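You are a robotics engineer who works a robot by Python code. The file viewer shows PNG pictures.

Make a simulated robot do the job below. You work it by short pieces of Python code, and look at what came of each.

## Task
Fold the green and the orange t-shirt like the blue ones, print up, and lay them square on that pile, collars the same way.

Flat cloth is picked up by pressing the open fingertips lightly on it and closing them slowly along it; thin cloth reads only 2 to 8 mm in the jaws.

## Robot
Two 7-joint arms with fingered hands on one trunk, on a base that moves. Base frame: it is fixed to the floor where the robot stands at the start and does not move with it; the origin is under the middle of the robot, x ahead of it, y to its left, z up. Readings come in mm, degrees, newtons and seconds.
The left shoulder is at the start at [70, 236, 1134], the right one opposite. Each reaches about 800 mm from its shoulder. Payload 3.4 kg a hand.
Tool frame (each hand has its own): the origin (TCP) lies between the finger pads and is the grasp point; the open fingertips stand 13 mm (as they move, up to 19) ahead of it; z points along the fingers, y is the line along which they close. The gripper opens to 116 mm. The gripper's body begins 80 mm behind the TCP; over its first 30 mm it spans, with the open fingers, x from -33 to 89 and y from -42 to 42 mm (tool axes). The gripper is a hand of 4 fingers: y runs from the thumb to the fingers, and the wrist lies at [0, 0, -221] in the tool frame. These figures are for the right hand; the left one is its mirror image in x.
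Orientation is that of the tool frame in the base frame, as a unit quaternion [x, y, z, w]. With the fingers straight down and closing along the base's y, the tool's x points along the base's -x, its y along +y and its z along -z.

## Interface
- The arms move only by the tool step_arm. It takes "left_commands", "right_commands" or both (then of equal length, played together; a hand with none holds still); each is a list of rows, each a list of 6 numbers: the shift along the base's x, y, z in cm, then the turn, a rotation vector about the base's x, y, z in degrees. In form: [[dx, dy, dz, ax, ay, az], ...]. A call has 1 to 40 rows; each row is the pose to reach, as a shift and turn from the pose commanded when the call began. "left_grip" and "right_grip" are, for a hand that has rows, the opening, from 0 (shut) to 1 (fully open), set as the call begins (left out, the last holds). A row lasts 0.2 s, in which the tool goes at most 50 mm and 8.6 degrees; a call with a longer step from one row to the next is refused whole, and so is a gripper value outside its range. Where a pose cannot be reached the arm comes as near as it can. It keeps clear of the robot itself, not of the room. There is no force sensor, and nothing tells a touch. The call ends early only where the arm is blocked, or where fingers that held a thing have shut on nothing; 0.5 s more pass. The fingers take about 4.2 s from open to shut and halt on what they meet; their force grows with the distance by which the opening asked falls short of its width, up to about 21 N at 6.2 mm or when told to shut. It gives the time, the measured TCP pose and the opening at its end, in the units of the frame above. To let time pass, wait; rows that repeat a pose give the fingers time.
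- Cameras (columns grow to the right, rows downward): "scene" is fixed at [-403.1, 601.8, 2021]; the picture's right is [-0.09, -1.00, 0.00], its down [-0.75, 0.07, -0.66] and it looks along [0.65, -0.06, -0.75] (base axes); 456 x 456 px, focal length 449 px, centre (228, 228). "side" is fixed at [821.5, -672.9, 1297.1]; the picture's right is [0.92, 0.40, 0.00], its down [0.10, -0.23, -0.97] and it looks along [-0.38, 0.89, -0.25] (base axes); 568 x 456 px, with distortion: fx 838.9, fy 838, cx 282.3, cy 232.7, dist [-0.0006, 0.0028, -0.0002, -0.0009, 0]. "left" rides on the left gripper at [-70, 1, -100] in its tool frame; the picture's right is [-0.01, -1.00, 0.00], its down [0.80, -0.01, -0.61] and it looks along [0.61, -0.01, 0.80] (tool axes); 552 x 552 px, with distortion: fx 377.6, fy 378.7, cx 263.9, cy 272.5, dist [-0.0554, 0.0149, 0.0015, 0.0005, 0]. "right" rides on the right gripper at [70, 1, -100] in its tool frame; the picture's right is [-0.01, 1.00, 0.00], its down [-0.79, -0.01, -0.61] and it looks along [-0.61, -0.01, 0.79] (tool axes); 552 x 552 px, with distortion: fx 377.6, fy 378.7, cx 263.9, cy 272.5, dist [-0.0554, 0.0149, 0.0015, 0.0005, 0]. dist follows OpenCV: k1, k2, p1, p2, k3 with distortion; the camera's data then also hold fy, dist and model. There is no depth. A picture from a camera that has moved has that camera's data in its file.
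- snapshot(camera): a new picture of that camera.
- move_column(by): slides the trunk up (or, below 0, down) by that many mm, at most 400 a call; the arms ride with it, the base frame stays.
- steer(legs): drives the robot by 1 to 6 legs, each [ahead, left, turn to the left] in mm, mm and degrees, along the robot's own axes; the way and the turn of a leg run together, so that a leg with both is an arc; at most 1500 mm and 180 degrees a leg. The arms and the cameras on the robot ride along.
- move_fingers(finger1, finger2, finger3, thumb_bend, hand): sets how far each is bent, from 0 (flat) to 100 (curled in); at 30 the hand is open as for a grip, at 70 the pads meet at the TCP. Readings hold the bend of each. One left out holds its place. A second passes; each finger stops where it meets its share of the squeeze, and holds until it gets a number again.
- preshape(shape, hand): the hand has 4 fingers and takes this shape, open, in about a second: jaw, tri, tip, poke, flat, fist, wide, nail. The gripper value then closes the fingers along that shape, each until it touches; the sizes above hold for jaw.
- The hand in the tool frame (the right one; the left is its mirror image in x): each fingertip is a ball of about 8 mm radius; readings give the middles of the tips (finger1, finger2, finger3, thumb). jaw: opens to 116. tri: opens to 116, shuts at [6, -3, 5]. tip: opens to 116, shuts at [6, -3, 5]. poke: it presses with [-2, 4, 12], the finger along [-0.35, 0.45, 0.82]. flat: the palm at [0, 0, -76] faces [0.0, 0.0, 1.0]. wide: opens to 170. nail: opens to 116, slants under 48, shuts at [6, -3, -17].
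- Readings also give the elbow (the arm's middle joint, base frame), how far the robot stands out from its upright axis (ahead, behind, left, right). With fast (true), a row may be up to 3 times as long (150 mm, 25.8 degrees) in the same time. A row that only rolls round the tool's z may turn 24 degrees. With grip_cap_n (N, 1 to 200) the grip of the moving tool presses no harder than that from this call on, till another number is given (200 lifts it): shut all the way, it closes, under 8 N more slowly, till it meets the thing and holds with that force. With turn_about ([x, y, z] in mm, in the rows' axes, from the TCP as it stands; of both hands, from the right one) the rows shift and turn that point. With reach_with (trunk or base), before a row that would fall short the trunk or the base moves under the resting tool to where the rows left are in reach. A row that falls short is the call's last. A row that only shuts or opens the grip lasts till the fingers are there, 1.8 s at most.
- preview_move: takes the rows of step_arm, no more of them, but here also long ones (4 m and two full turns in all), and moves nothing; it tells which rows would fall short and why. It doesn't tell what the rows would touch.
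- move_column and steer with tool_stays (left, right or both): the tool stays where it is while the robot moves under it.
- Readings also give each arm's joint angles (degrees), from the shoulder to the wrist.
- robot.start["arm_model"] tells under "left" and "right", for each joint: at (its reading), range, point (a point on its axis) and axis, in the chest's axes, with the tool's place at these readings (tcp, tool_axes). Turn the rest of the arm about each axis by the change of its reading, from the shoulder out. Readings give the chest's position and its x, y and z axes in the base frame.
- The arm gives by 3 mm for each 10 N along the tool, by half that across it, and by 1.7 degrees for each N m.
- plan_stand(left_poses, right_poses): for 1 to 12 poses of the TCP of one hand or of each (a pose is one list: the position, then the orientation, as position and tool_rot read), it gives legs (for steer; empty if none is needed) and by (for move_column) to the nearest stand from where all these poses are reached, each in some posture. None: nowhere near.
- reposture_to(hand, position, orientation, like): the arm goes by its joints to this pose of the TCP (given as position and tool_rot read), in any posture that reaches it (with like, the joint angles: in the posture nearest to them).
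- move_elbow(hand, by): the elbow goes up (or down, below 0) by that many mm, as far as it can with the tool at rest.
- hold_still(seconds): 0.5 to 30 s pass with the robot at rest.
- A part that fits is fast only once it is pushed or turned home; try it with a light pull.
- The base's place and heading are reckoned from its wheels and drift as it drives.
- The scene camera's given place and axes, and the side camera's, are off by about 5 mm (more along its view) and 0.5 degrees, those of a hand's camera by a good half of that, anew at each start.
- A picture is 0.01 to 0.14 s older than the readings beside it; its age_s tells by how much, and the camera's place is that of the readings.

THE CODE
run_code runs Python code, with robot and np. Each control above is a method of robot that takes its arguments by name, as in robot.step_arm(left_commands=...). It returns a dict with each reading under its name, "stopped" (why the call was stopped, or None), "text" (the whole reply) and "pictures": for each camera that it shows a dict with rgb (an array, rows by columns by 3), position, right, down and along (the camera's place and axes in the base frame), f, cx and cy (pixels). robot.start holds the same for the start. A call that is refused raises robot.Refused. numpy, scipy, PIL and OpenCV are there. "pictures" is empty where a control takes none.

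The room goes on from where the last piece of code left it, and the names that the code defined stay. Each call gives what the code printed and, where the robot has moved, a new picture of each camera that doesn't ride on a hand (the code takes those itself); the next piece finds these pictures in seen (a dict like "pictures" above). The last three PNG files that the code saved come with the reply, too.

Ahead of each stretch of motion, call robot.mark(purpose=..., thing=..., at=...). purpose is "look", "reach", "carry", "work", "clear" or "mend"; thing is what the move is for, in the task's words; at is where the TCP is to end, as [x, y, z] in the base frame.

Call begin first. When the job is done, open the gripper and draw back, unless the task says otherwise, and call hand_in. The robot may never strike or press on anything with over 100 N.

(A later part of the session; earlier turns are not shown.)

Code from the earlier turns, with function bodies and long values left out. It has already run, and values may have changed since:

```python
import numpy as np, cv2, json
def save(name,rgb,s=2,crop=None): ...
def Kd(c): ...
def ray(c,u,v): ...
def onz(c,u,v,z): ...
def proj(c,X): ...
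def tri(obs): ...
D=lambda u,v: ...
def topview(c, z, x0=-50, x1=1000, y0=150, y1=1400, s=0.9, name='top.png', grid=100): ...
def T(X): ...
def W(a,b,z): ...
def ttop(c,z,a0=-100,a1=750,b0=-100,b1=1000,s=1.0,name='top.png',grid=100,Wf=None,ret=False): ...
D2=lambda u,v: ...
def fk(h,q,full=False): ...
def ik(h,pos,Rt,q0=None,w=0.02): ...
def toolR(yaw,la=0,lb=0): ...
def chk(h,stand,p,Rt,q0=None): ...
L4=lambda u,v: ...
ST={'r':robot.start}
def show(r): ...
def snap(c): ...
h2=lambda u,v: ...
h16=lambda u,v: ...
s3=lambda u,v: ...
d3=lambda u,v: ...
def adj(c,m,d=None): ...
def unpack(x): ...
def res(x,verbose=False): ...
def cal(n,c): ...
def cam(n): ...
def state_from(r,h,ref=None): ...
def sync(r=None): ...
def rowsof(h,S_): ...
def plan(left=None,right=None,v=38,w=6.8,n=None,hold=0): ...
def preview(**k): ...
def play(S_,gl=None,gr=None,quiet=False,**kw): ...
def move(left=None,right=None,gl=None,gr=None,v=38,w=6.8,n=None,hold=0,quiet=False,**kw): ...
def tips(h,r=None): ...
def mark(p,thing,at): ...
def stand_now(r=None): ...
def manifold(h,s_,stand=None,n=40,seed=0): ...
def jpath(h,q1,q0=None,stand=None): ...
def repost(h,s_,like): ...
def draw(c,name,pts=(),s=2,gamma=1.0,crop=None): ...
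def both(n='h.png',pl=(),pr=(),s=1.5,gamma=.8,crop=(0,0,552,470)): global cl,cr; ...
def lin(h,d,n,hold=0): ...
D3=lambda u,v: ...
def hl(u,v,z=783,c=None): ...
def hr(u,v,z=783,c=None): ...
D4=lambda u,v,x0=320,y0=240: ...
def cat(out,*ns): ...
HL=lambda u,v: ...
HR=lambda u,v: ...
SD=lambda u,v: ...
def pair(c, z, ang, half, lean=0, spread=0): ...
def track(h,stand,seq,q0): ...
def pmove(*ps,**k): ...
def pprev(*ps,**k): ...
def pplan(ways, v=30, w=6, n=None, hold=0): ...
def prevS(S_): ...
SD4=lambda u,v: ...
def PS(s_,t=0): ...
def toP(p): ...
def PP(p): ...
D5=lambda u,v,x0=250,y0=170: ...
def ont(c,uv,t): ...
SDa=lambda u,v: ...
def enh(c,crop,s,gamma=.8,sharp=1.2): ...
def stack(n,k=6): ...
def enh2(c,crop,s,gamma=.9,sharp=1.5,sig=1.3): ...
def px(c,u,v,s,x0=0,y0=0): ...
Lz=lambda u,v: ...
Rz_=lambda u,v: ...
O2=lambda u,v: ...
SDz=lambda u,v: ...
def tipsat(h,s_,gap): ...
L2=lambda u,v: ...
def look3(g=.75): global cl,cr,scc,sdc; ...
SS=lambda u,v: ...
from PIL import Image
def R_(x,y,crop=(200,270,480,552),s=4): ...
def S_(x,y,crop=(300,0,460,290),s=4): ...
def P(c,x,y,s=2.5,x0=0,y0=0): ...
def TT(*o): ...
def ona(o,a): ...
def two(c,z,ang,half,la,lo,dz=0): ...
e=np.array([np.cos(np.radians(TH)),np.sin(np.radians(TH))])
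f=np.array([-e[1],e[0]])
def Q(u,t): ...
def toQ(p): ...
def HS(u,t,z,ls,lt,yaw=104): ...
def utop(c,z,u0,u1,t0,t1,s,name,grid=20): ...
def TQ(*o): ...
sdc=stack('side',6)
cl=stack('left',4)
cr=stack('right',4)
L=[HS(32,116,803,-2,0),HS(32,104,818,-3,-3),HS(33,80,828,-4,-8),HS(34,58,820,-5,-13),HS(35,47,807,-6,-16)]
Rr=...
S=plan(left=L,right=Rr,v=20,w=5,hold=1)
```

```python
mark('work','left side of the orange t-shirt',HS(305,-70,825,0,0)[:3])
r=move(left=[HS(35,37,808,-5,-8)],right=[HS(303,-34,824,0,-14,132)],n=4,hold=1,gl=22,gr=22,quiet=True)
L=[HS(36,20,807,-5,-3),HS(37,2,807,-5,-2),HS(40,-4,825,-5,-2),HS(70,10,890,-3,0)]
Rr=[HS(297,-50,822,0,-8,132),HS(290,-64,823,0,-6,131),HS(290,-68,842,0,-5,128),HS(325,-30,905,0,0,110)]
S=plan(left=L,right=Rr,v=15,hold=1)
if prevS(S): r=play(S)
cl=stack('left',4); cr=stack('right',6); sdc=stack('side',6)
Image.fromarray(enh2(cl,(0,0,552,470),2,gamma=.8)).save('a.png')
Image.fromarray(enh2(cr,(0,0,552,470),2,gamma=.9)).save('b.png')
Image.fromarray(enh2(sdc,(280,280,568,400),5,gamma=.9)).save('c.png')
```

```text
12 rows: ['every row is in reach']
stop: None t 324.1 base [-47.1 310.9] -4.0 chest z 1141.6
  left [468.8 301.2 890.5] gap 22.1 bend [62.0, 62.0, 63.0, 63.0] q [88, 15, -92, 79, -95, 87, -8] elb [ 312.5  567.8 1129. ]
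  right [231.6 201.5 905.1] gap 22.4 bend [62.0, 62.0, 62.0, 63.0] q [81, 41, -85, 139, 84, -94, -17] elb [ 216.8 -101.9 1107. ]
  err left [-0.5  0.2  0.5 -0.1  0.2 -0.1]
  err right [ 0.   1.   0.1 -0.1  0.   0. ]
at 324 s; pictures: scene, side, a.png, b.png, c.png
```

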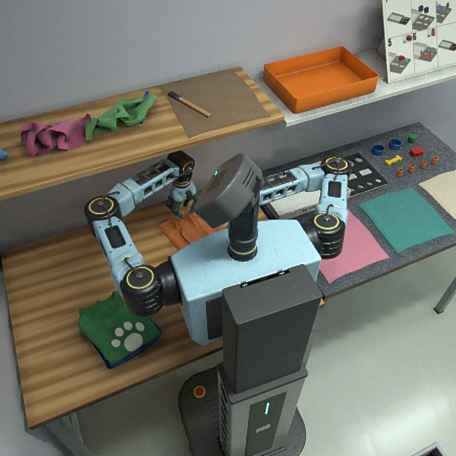

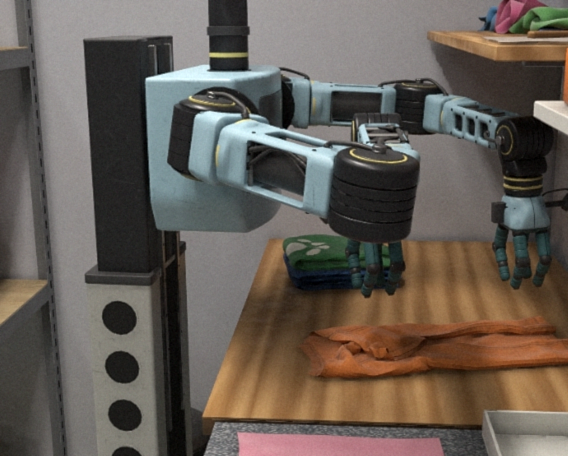

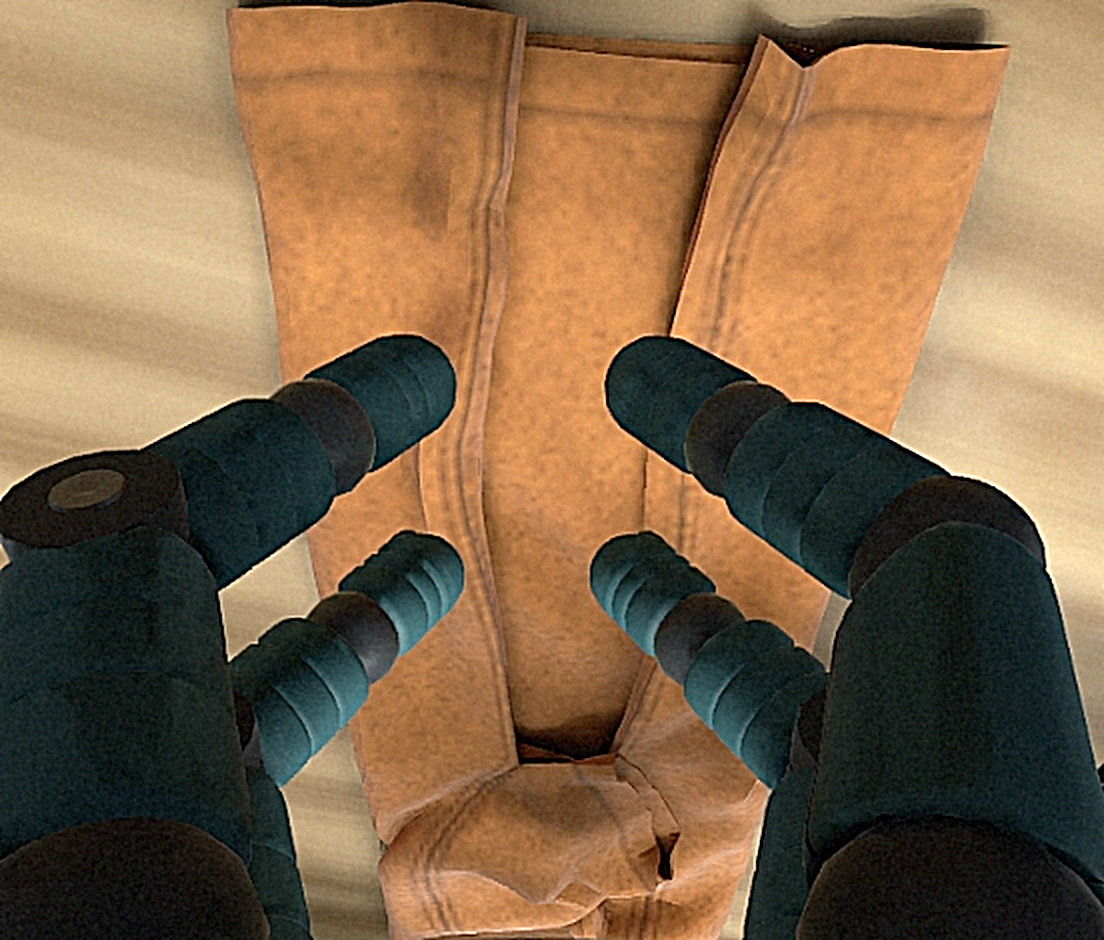

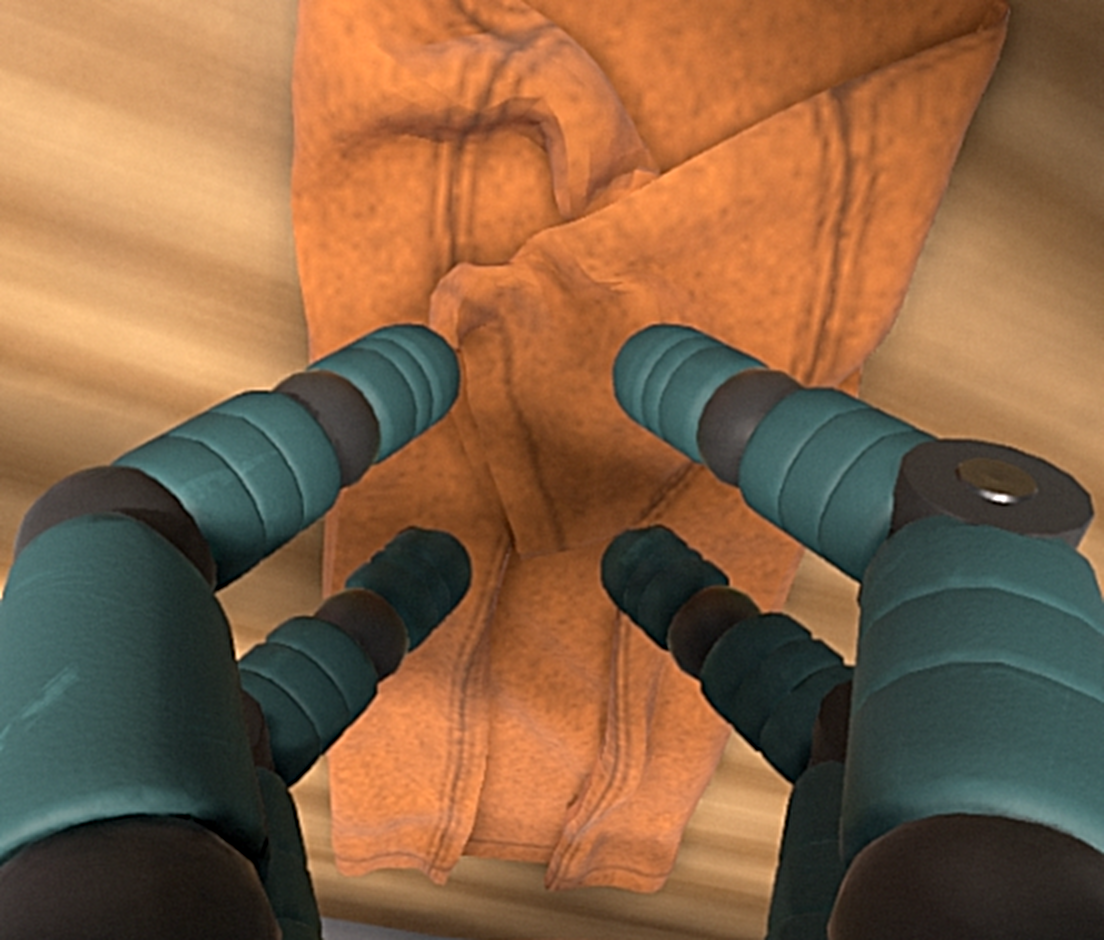

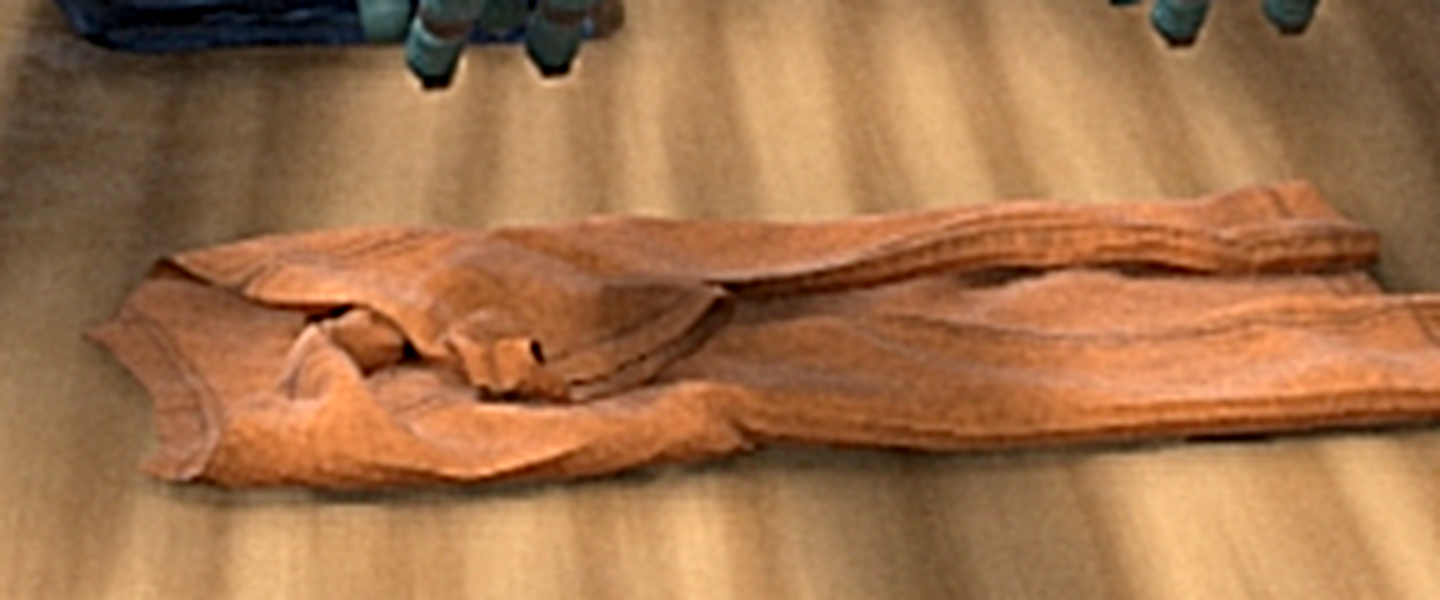

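```python
utop(cl,793,-20,300,-130,110,3,'a.png'); utop(cr,795,130,450,-130,110,3,'b.png'); cat('h.png','a.png','b.png')
print('hem L',TQ(P(cl,228,10,2),P(cr,660,892,2)),'hem R',TQ(P(cl,1010,46,2),P(cr,340,872,2)))
def HP(u,z,ls,half=56,sp=4,tc=-7,dy=0):
    return HS(u,tc+half,z,ls,sp,194+dy),HS(u,tc-half,z,ls,-sp,194-dy)
r=ST['r']; ql=np.array(r['left_joint angles']); qr=np.array(r['right_joint angles'])
seq=[HP(400,795,0),HP(330,900,-8),HP(215,985,-16),HP(120,900,-14),HP(30,825,-12),HP(-10,825,-12)]
for st in [(-110,305,3,1140),(-95,305,0,1140)]:
    print(st); track('left',st,[s[0] for s in seq],ql+[0,0,0,0,0,0,90]); track('right',st,[s[1] for s in seq],qr-[0,0,0,0,0,0,90])
```

```text
hem L ([1.6, 76.3], np.float64(793.1), array([2.2, 0.9])) hem R ([6.4, -98.5], np.float64(793.3), array([0.2, 0.1]))
(-110, 305, 3, 1140)
left [140, 259, 795, 194, -1, 4] [72, 9, -102, 117, -115, 82, 122] 0.0 [ 203.  569. 1050.]
left [208, 276, 900, 194, -9, 2] [84, 12, -90, 118, -105, 92, 117] 0.0 [ 215.  585. 1112.]
left [319, 304, 985, 194, -16, 0] [93, 16, -83, 105, -101, 95, 99] 0.0 [ 213.  603. 1160.]
left [411, 327, 900, 194, -15, 0] [86, 15, -90, 85, -107, 83, 83] 0.0 [ 214.  598. 1121.]
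left [499, 348, 825, 194, -13, 1] [79, 3, -91, 49, -106, 72, 60] 0.0 [ 215.  540. 1088.]
left [538, 358, 825, 194, -13, 1] [79, -15, -87, 12, -102, 69, 39] 1.3 [ 203.  459. 1093.]
right [167, 150, 795, 194, 1, -4] [67, 65, -98, 142, 62, -77, -111] 0.0 [ 112. -157. 1080.]
right [235, 167, 900, 194, -7, -6] [80, 62, -85, 140, 78, -84, -113] 0.0 [ 132. -150. 1116.]
right [346, 195, 985, 194, -15, -8] [89, 50, -78, 120, 84, -88, -122] 0.0 [ 176. -112. 1143.]
right [439, 218, 900, 194, -13, -7] [82, 37, -85, 93, 77, -79, -134] 0.0 [ 212.  -57. 1111.]
right [526, 240, 825, 194, -11, -7] [77, 15, -86, 52, 78, -71, -153] 0.0 [ 237.   41. 1082.]
right [565, 249, 825, 194, -11, -7] [80, -2, -90, 19, 88, -68, -170] 2.9 [ 235.  125. 1092.]
(-95, 305, 0, 1140)
left [140, 259, 795, 194, -1, 4] [71, 11, -102, 121, -117, 84, 127] 0.0 [ 229.  563. 1045.]
left [208, 276, 900, 194, -9, 2] [82, 15, -89, 123, -105, 94, 122] 0.0 [ 242.  580. 1106.]
left [319, 304, 985, 194, -16, 0] [92, 20, -82, 111, -101, 98, 104] 0.0 [ 239.  605. 1154.]
left [411, 327, 900, 194, -15, 0] [85, 21, -89, 93, -108, 85, 87] 0.0 [ 238.  610. 1118.]
left [499, 348, 825, 194, -13, 1] [78, 12, -91, 63, -108, 74, 67] 0.0 [ 241.  569. 1086.]
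left [538, 358, 825, 194, -13, 1] [79, 5, -89, 45, -106, 72, 56] 0.0 [ 242.  535. 1087.]
right [167, 150, 795, 194, 1, -4] [67, 61, -99, 142, 61, -78, -110] 0.2 [ 115. -159. 1074.]
right [235, 167, 900, 194, -7, -6] [80, 59, -85, 141, 78, -85, -112] 0.0 [ 137. -152. 1113.]
right [346, 195, 985, 194, -15, -8] [89, 47, -78, 120, 83, -88, -121] 0.0 [ 180. -113. 1143.]
right [439, 218, 900, 194, -13, -7] [82, 33, -85, 94, 76, -79, -133] 0.0 [ 215.  -59. 1110.]
right [526, 240, 825, 194, -11, -7] [77, 12, -86, 53, 77, -71, -153] 0.0 [ 239.   37. 1081.]
right [565, 249, 825, 194, -11, -7] [80, -6, -89, 18, 87, -68, -170] 1.7 [ 237.  125. 1092.]
at 324 s; pictures: h.png
```

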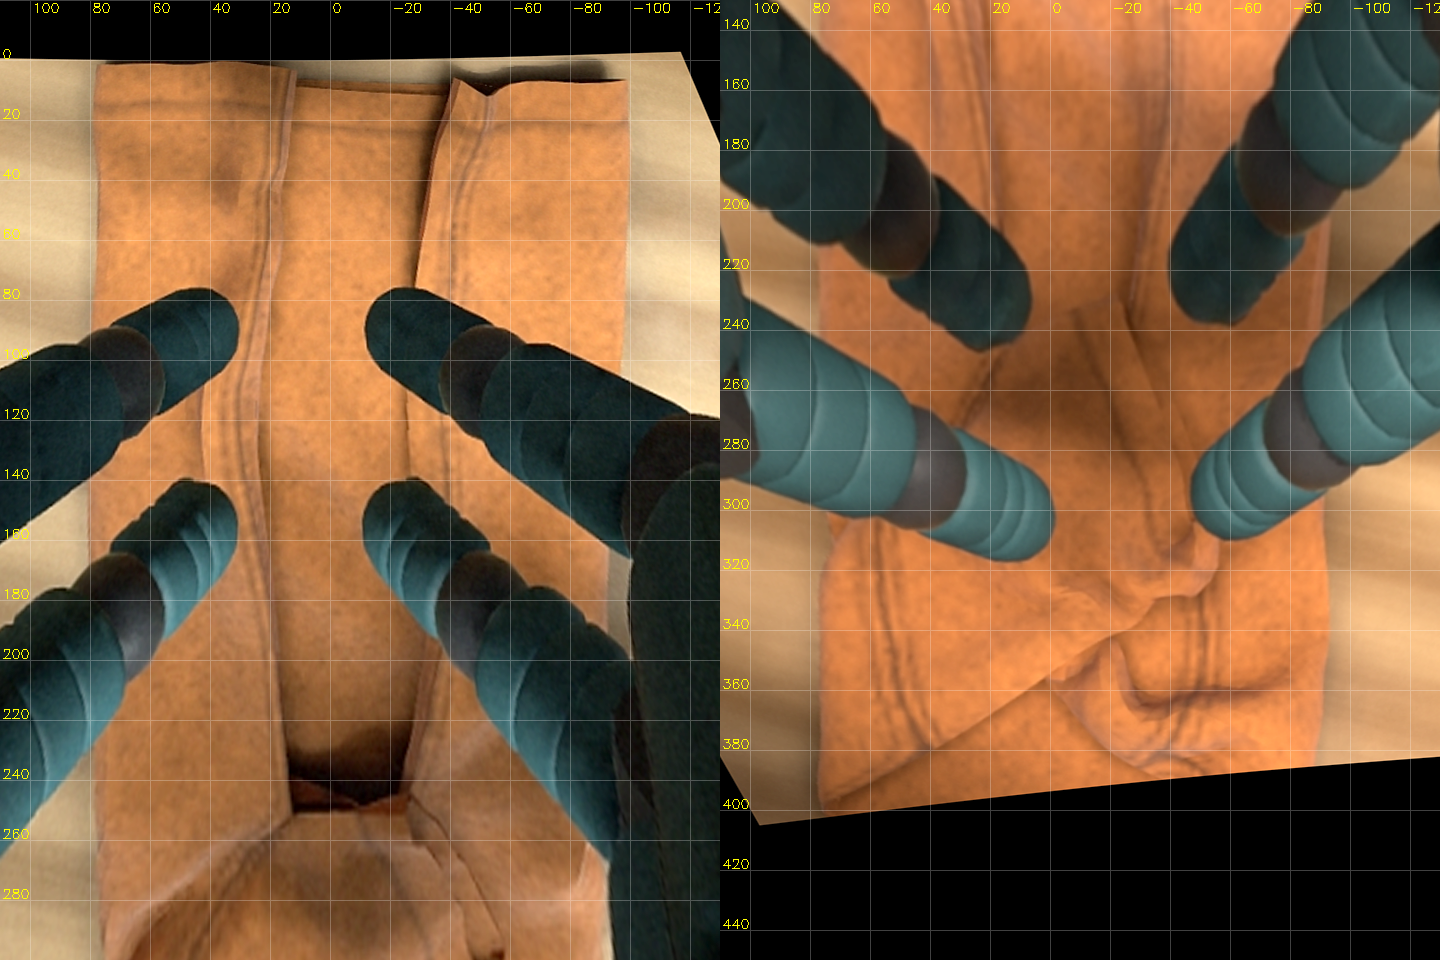

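```python
mark('reach','collar end of the orange t-shirt',HS(400,-63,860,0,0)[:3])
r=robot.steer(legs=[[-65,-5,7]]); sync(r); show(r)
a,b=HP(402,862,3,half=58,sp=4)
S=plan(left=[HS(260,75,900,0,4,155),a],right=[HS(395,-45,890,2,-3,160),b],v=34,w=7,hold=1)
if prevS(S): r=play(S,gl=30,gr=30)
cl=stack('left',6); cr=stack('right',6)
both()
utop(cl,788,340,460,-120,110,3.5,'a.png'); utop(cr,788,340,460,-120,110,3.5,'b.png'); cat('c.png','a.png','b.png')
```

```text
stop: None t 325.8 base [-113.7  306.7] 2.9 chest z 1141.6
  left [402.2 359.2 889.6] gap 22.1 bend [62.0, 62.0, 63.0, 63.0] q [87, 15, -92, 79, -95, 87, -8] elb [ 213.4  605.5 1129. ]
  right [178.8 231.6 904.6] gap 22.4 bend [62.0, 62.0, 62.0, 63.0] q [81, 41, -85, 139, 84, -94, -17] elb [ 200.8  -71.1 1107. ]
15 rows: ['right hand would fall short: row 6, 7, 8, 9, 10, 11, 12, 13, 14, 15 (row 6: joint 4 at its end (1 is at the shoulder); short by 11.0 mm and 7.0 degrees; the last pose is in reach with the trunk moved by 50.0 mm; with reach_with the robot looks for a place from which the rows are in reach)']
at 326 s; pictures: scene, side, h.png, c.png
```

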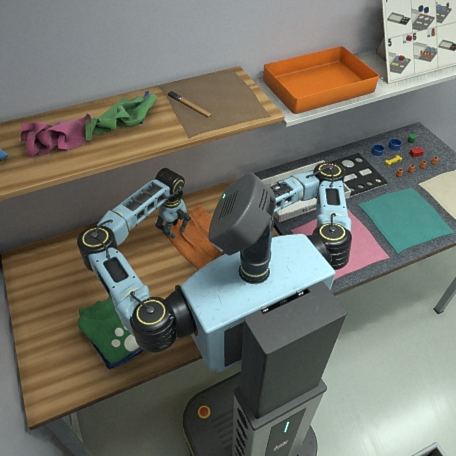

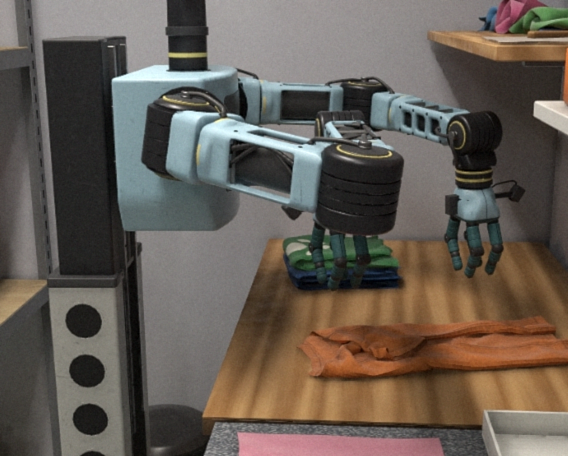

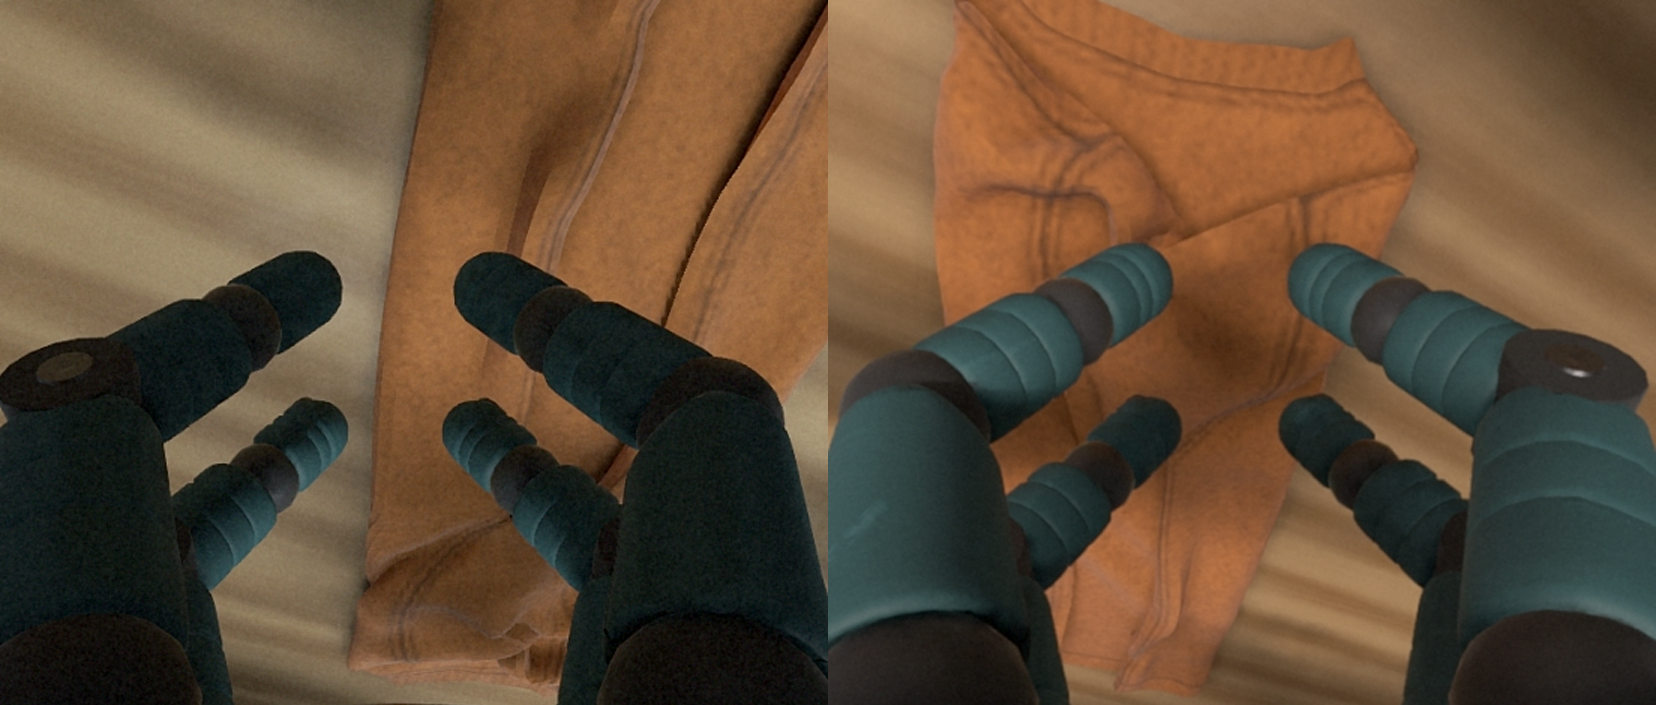

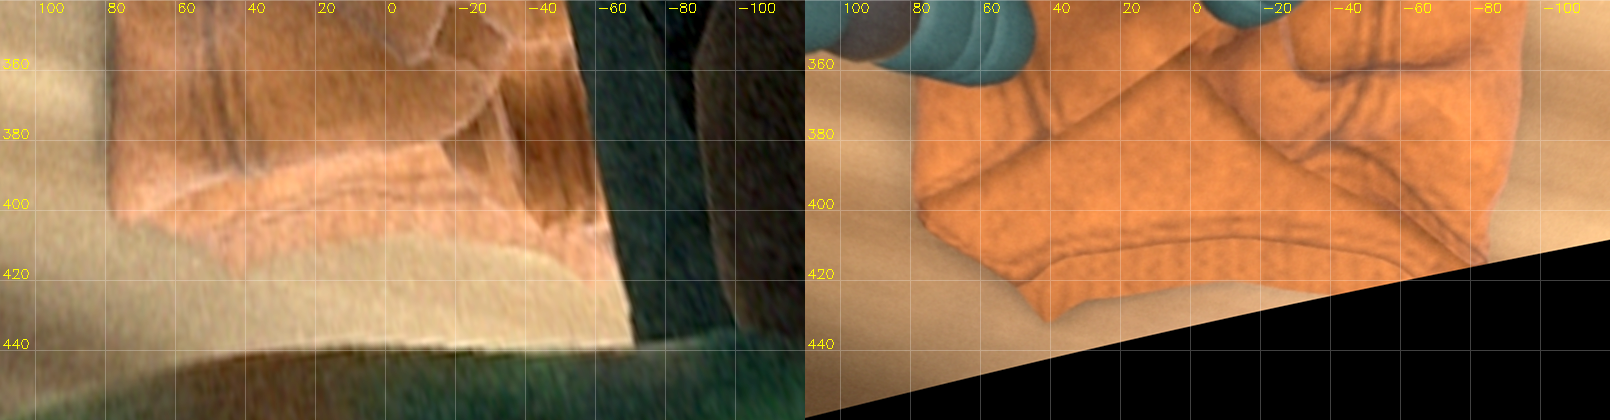

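```python
r=robot.move_column(by=55); sync(r); show(r)
TC=-6.5
a,b=HP(401,835,-1,half=56,sp=4.5,tc=TC)
S=plan(left=[HS(250,75,905,0,4,155),a],right=[HS(375,-45,885,4,-3,160),b],v=34,w=7,hold=1)
if prevS(S):
    r=play(S,gl=32,gr=32)
    cl=stack('left',6); cr=stack('right',6)
    both()
    utop(cl,786,340,460,-120,110,3.5,'a.png'); utop(cr,786,340,460,-120,110,3.5,'b.png'); cat('c.png','a.png','b.png')
```

```text
stop: None t 326.9 base [-113.7  306.7] 2.9 chest z 1194.8
  left [401.7 359.5 944.8] gap 22.1 bend [62.0, 62.0, 63.0, 63.0] q [88, 15, -92, 79, -95, 87, -8] elb [ 213.4  605.5 1183. ]
  right [178.1 231.8 959. ] gap 22.4 bend [62.0, 62.0, 62.0, 63.0] q [81, 41, -86, 139, 84, -94, -17] elb [ 200.8  -71.1 1162. ]
15 rows: ['every row is in reach']
stop: None t 330.3 base [-113.7  306.7] 2.9 chest z 1196.8
  left [138.4 258.  835.9] gap 31.5 bend [59.0, 59.0, 59.0, 59.0] q [67, 8, -101, 116, -120, 84, 122] elb [ 194.6  571.7 1084. ]
  right [165.6 149.8 835.8] gap 32.0 bend [59.0, 59.0, 59.0, 59.0] q [69, 65, -104, 142, 58, -73, -110] elb [ 109.  -155.1 1140. ]
  err left [-0.2 -1.2  0.9  0.1 -0.   0. ]
  err right [-0.2 -0.7  0.8  0.   0.   0.1]
at 330 s; pictures: scene, side, h.png, c.png
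```

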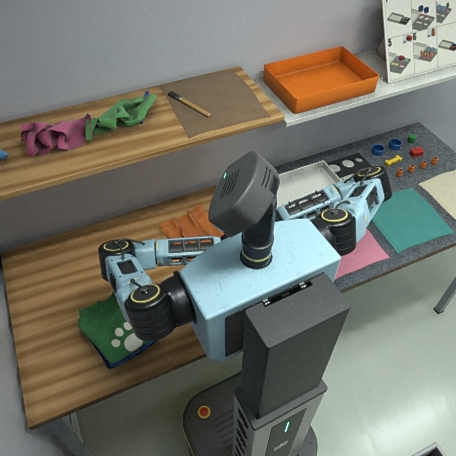

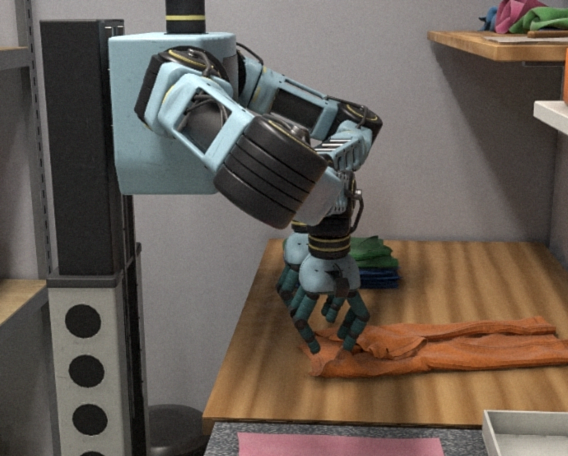

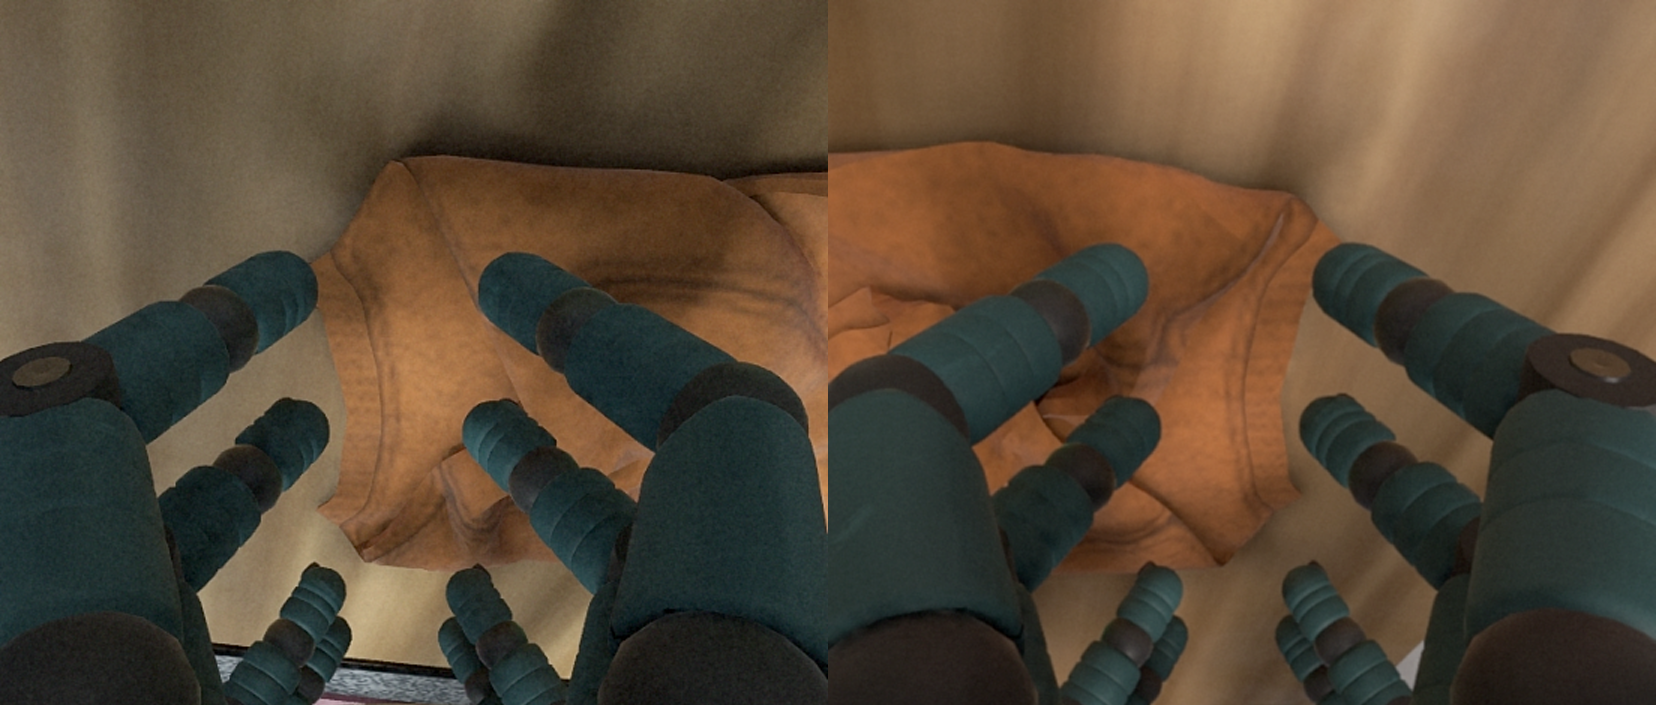

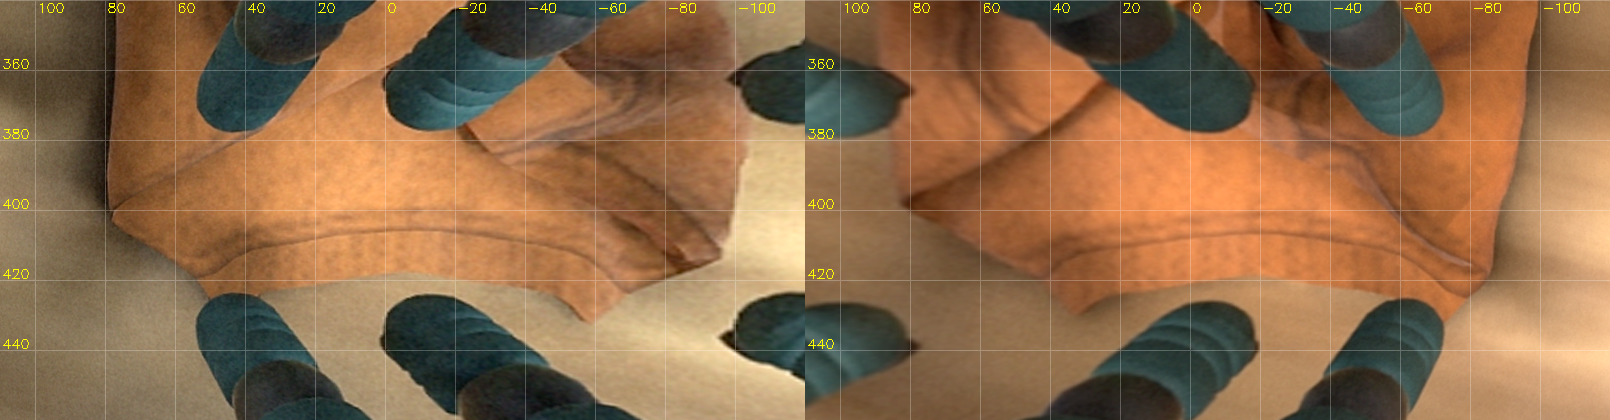

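```python
a,_=HP(401,794.5,-4,half=56,sp=4,tc=TC); _,b=HP(401,794.5,-2,half=56,sp=4,tc=TC)
mark('reach','collar end of the orange t-shirt',b[:3])
S=plan(left=[a],right=[b],v=16)
if prevS(S):
    r=play(S,quiet=True); print([(toQ(p).tolist(),float(p[2])) for p in tips('left')],[(toQ(p).tolist(),float(p[2])) for p in tips('right')])
    d=8*e
    r=play({'left':lin('left',(*d,0),5,3),'right':lin('right',(*d,0),5,3)},gl=0,gr=0)
    both()
```

```text
3 rows: ['every row is in reach']
[([425.3, 67.8], 790.2), ([425.7, 29.2], 790.3), ([377.5, 29.7], 794.1), ([378.8, 67.3], 791.9)] [([425.1, -81.9], 789.6), ([425.1, -43.6], 791.7), ([376.8, -43.8], 793.6), ([377.2, -80.9], 790.9)]
stop: None t 333.5 base [-113.7  306.7] 2.9 chest z 1196.8
  left [145.7 260.  796.6] gap 3.0 bend [72.0, 69.0, 70.0, 65.0] q [64, 7, -106, 111, -126, 81, 122] elb [ 189.2  565.2 1071. ]
  right [173.  152.5 796.9] gap 0.6 bend [71.0, 70.0, 69.0, 67.0] q [64, 62, -106, 136, 51, -68, -110] elb [ 115.4 -145.7 1123. ]
  err left [-0.7 -1.1  2.1  0.   0.  -0.2]
  err right [-0.5 -0.   2.4 -0.1 -0.2 -0.3]
at 334 s; pictures: scene, side, h.png
```

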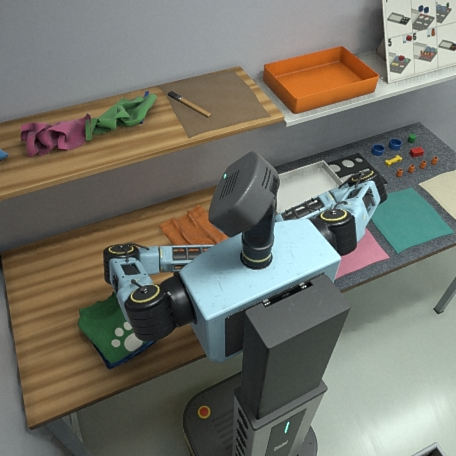

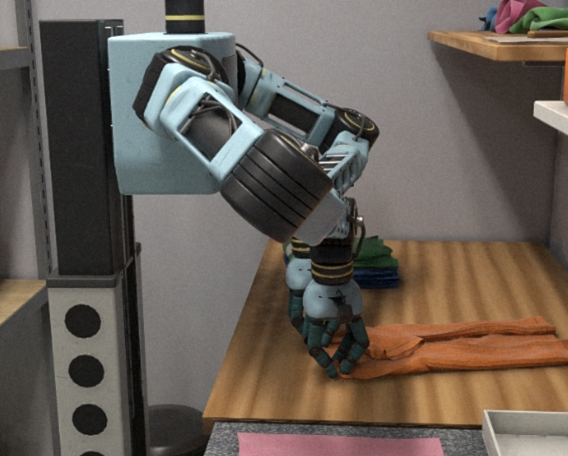

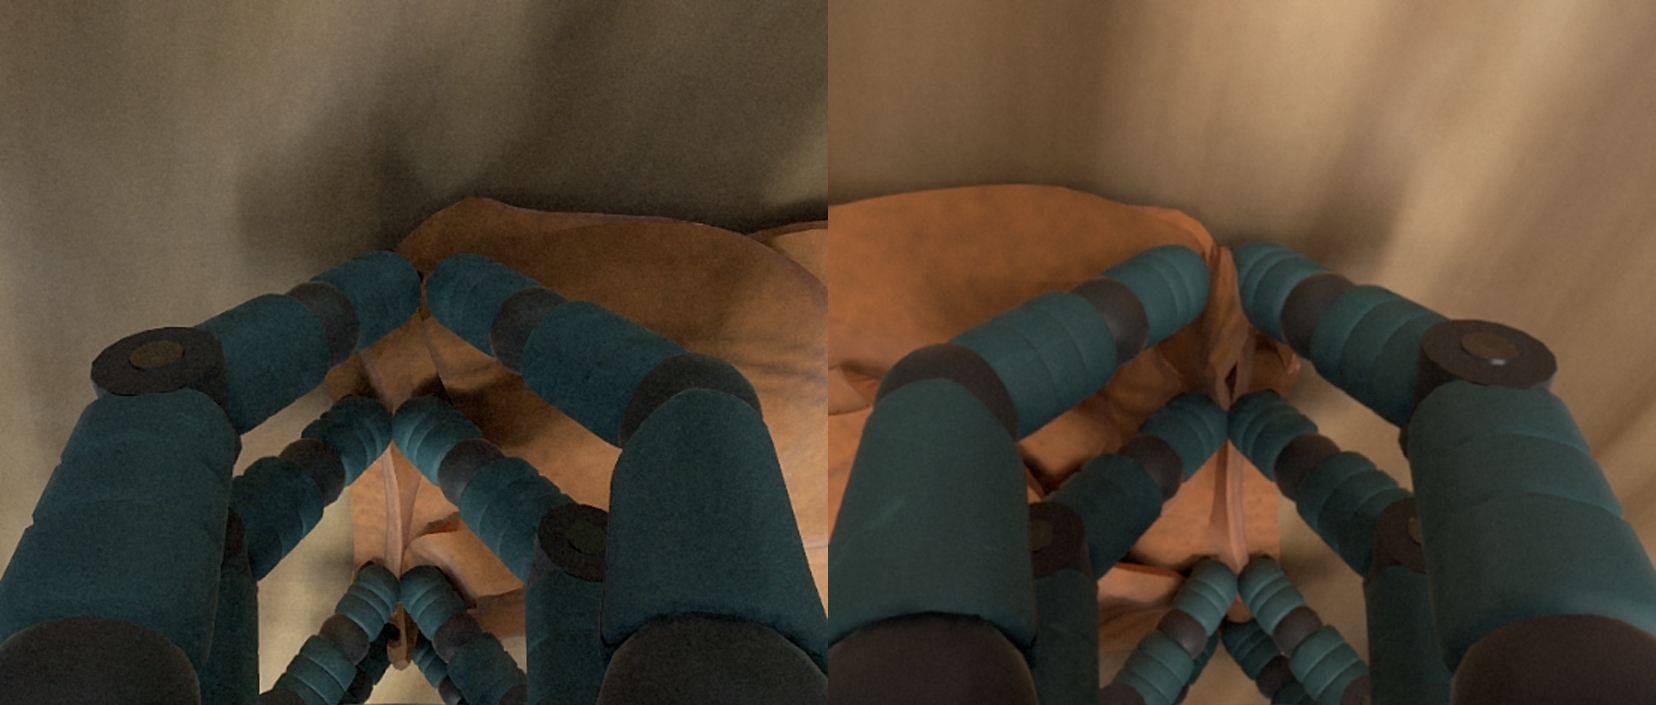

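```python
def HW(lst): 
    w=[HP(u,z,ls,half=56,sp=sp,tc=tc) for u,z,ls,sp,tc in lst]; return dict(left=[x[0] for x in w],right=[x[1] for x in w])
up=[(391,803,-2,4,TC),(360,838,-2,4,TC),(300,897,-8,4,-7),(240,942,-14,4,-7.5),(207,950,-16,4,-8)]
mark('work','orange t-shirt, half fold',HS(50,-66,818,0,0)[:3])
S=plan(**HW(up),v=20,hold=1)
if prevS(S):
    r=play(S)
    look3(); save('sd.png',sdc['rgb'],4,(280,200,568,420))
```

```text
15 rows: ['every row is in reach']
stop: None t 337.1 base [-113.7  306.7] 2.9 chest z 1196.4
  left [327.  304.  950.2] gap 4.0 bend [73.0, 69.0, 70.0, 65.0] q [84, 16, -90, 105, -113, 89, 100] elb [ 212.5  605.9 1168. ]
  right [354.  195.6 951.4] gap 0.8 bend [71.0, 70.0, 69.0, 66.0] q [83, 52, -89, 120, 73, -76, -122] elb [ 169.9 -112.4 1175. ]
  err left [-0.2 -0.7  0.2 -0.1 -0.2 -0. ]
  err right [-0.3 -0.4  1.4  0.3  0.  -0.2]
at 337 s; pictures: scene, side, h.png, sd.png
```

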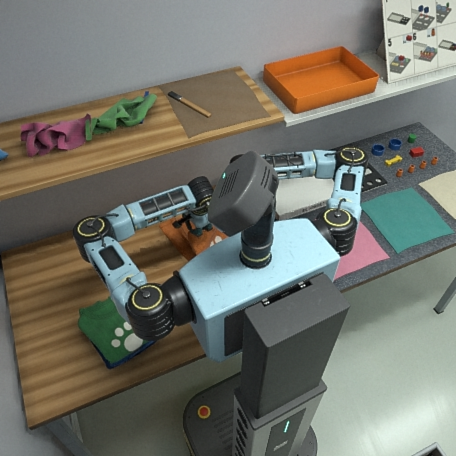

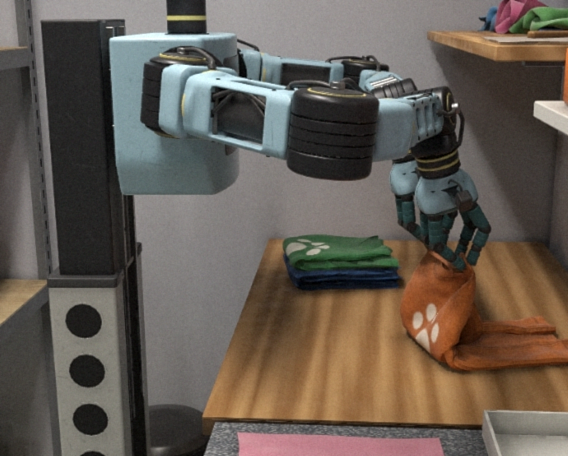

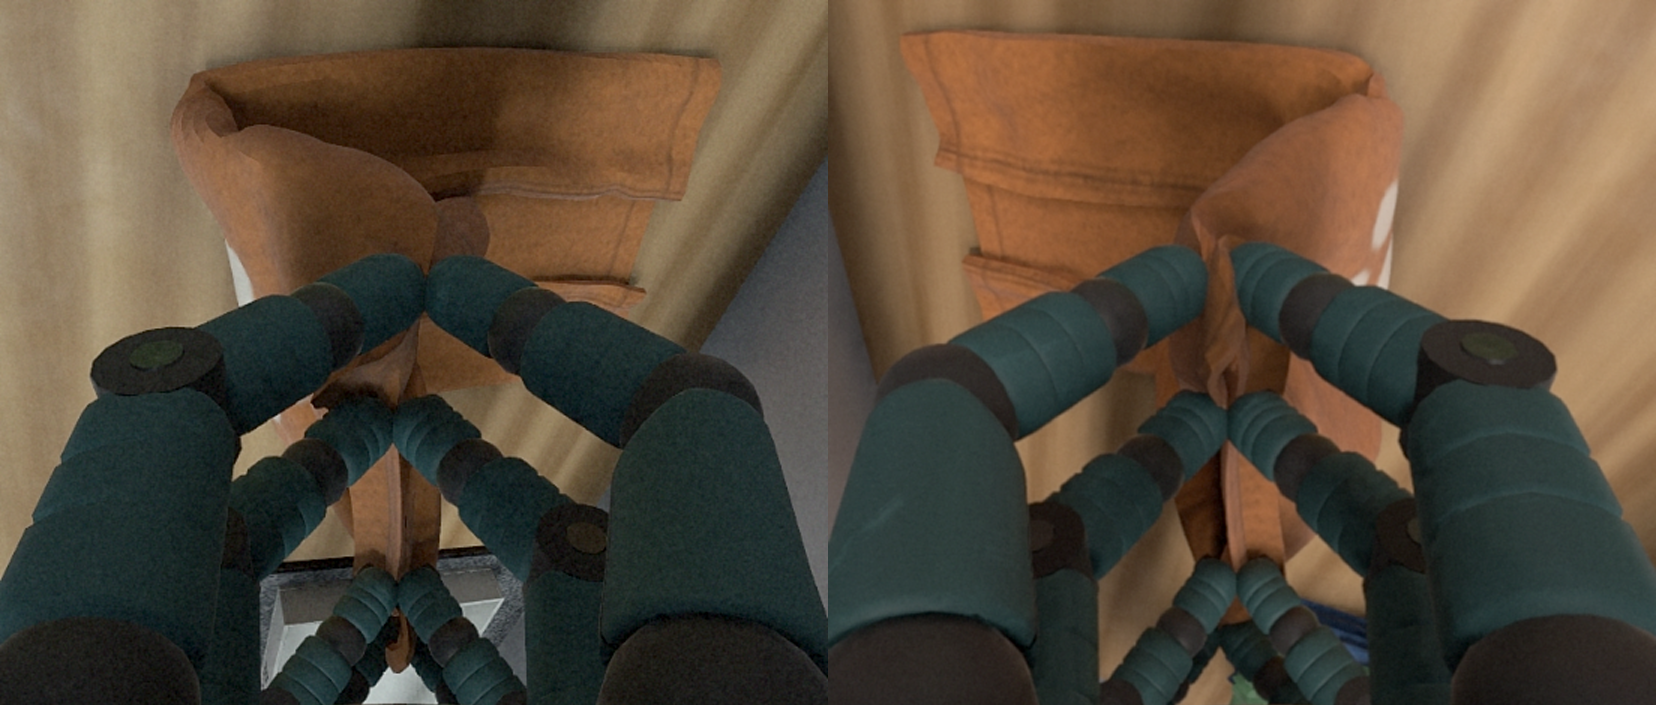

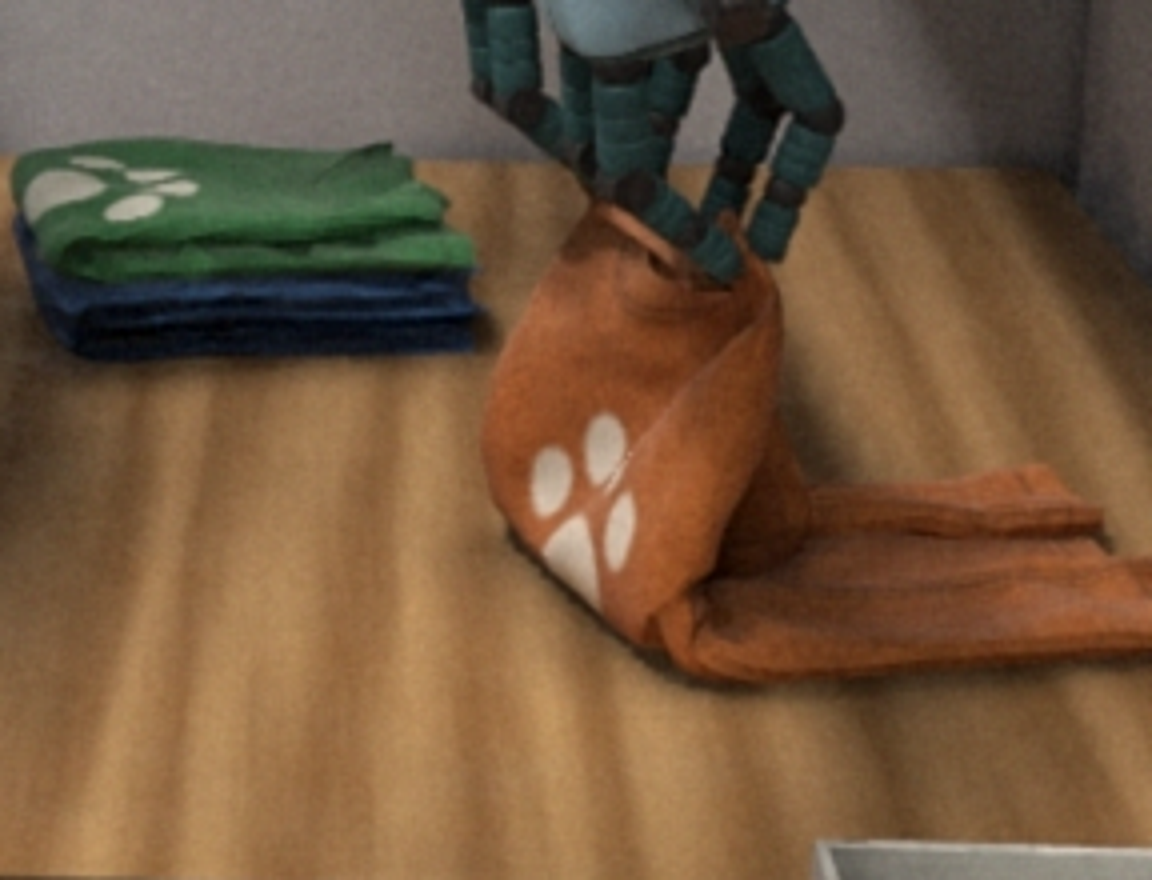

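```python
print('hem L',toQ(hl(718,60,793)),'hem R',toQ(hr(902,38,793)),'fold L',toQ(hl(195,72,795)),'fold R',toQ(hr(1380,70,795)))
dn=[(170,932,-16,4,-8.5),(125,890,-16,4,-9),(80,848,-15,4,-10),(52,824,-14,4,-10.5)]
S=plan(**HW(dn),v=17,hold=1)
if prevS(S):
    r=play(S)
    look3(); save('sd.png',sdc['rgb'],5,(360,270,568,420))
```

```text
hem L [ 4.7 78.3] hem R [   8.9 -104.2] fold L [240.5  80.4] fold R [224.  -97.6]
15 rows: ['every row is in reach']
stop: None t 340.5 base [-113.7  306.7] 2.9 chest z 1196.7
  left [477.4 339.4 824.4] gap 4.0 bend [73.0, 69.0, 70.0, 65.0] q [73, 4, -93, 55, -113, 67, 68] elb [ 208.4  550.2 1115. ]
  right [504.6 230.9 824.6] gap 0.8 bend [71.0, 70.0, 69.0, 66.0] q [73, 22, -91, 62, 75, -62, -147] elb [ 226.8   15.1 1119. ]
  err left [-0.8 -0.3  0.4 -0.1 -0.1  0.1]
  err right [-0.8 -0.2  0.6  0.1  0.1 -0. ]
at 341 s; pictures: scene, side, h.png, sd.png
```

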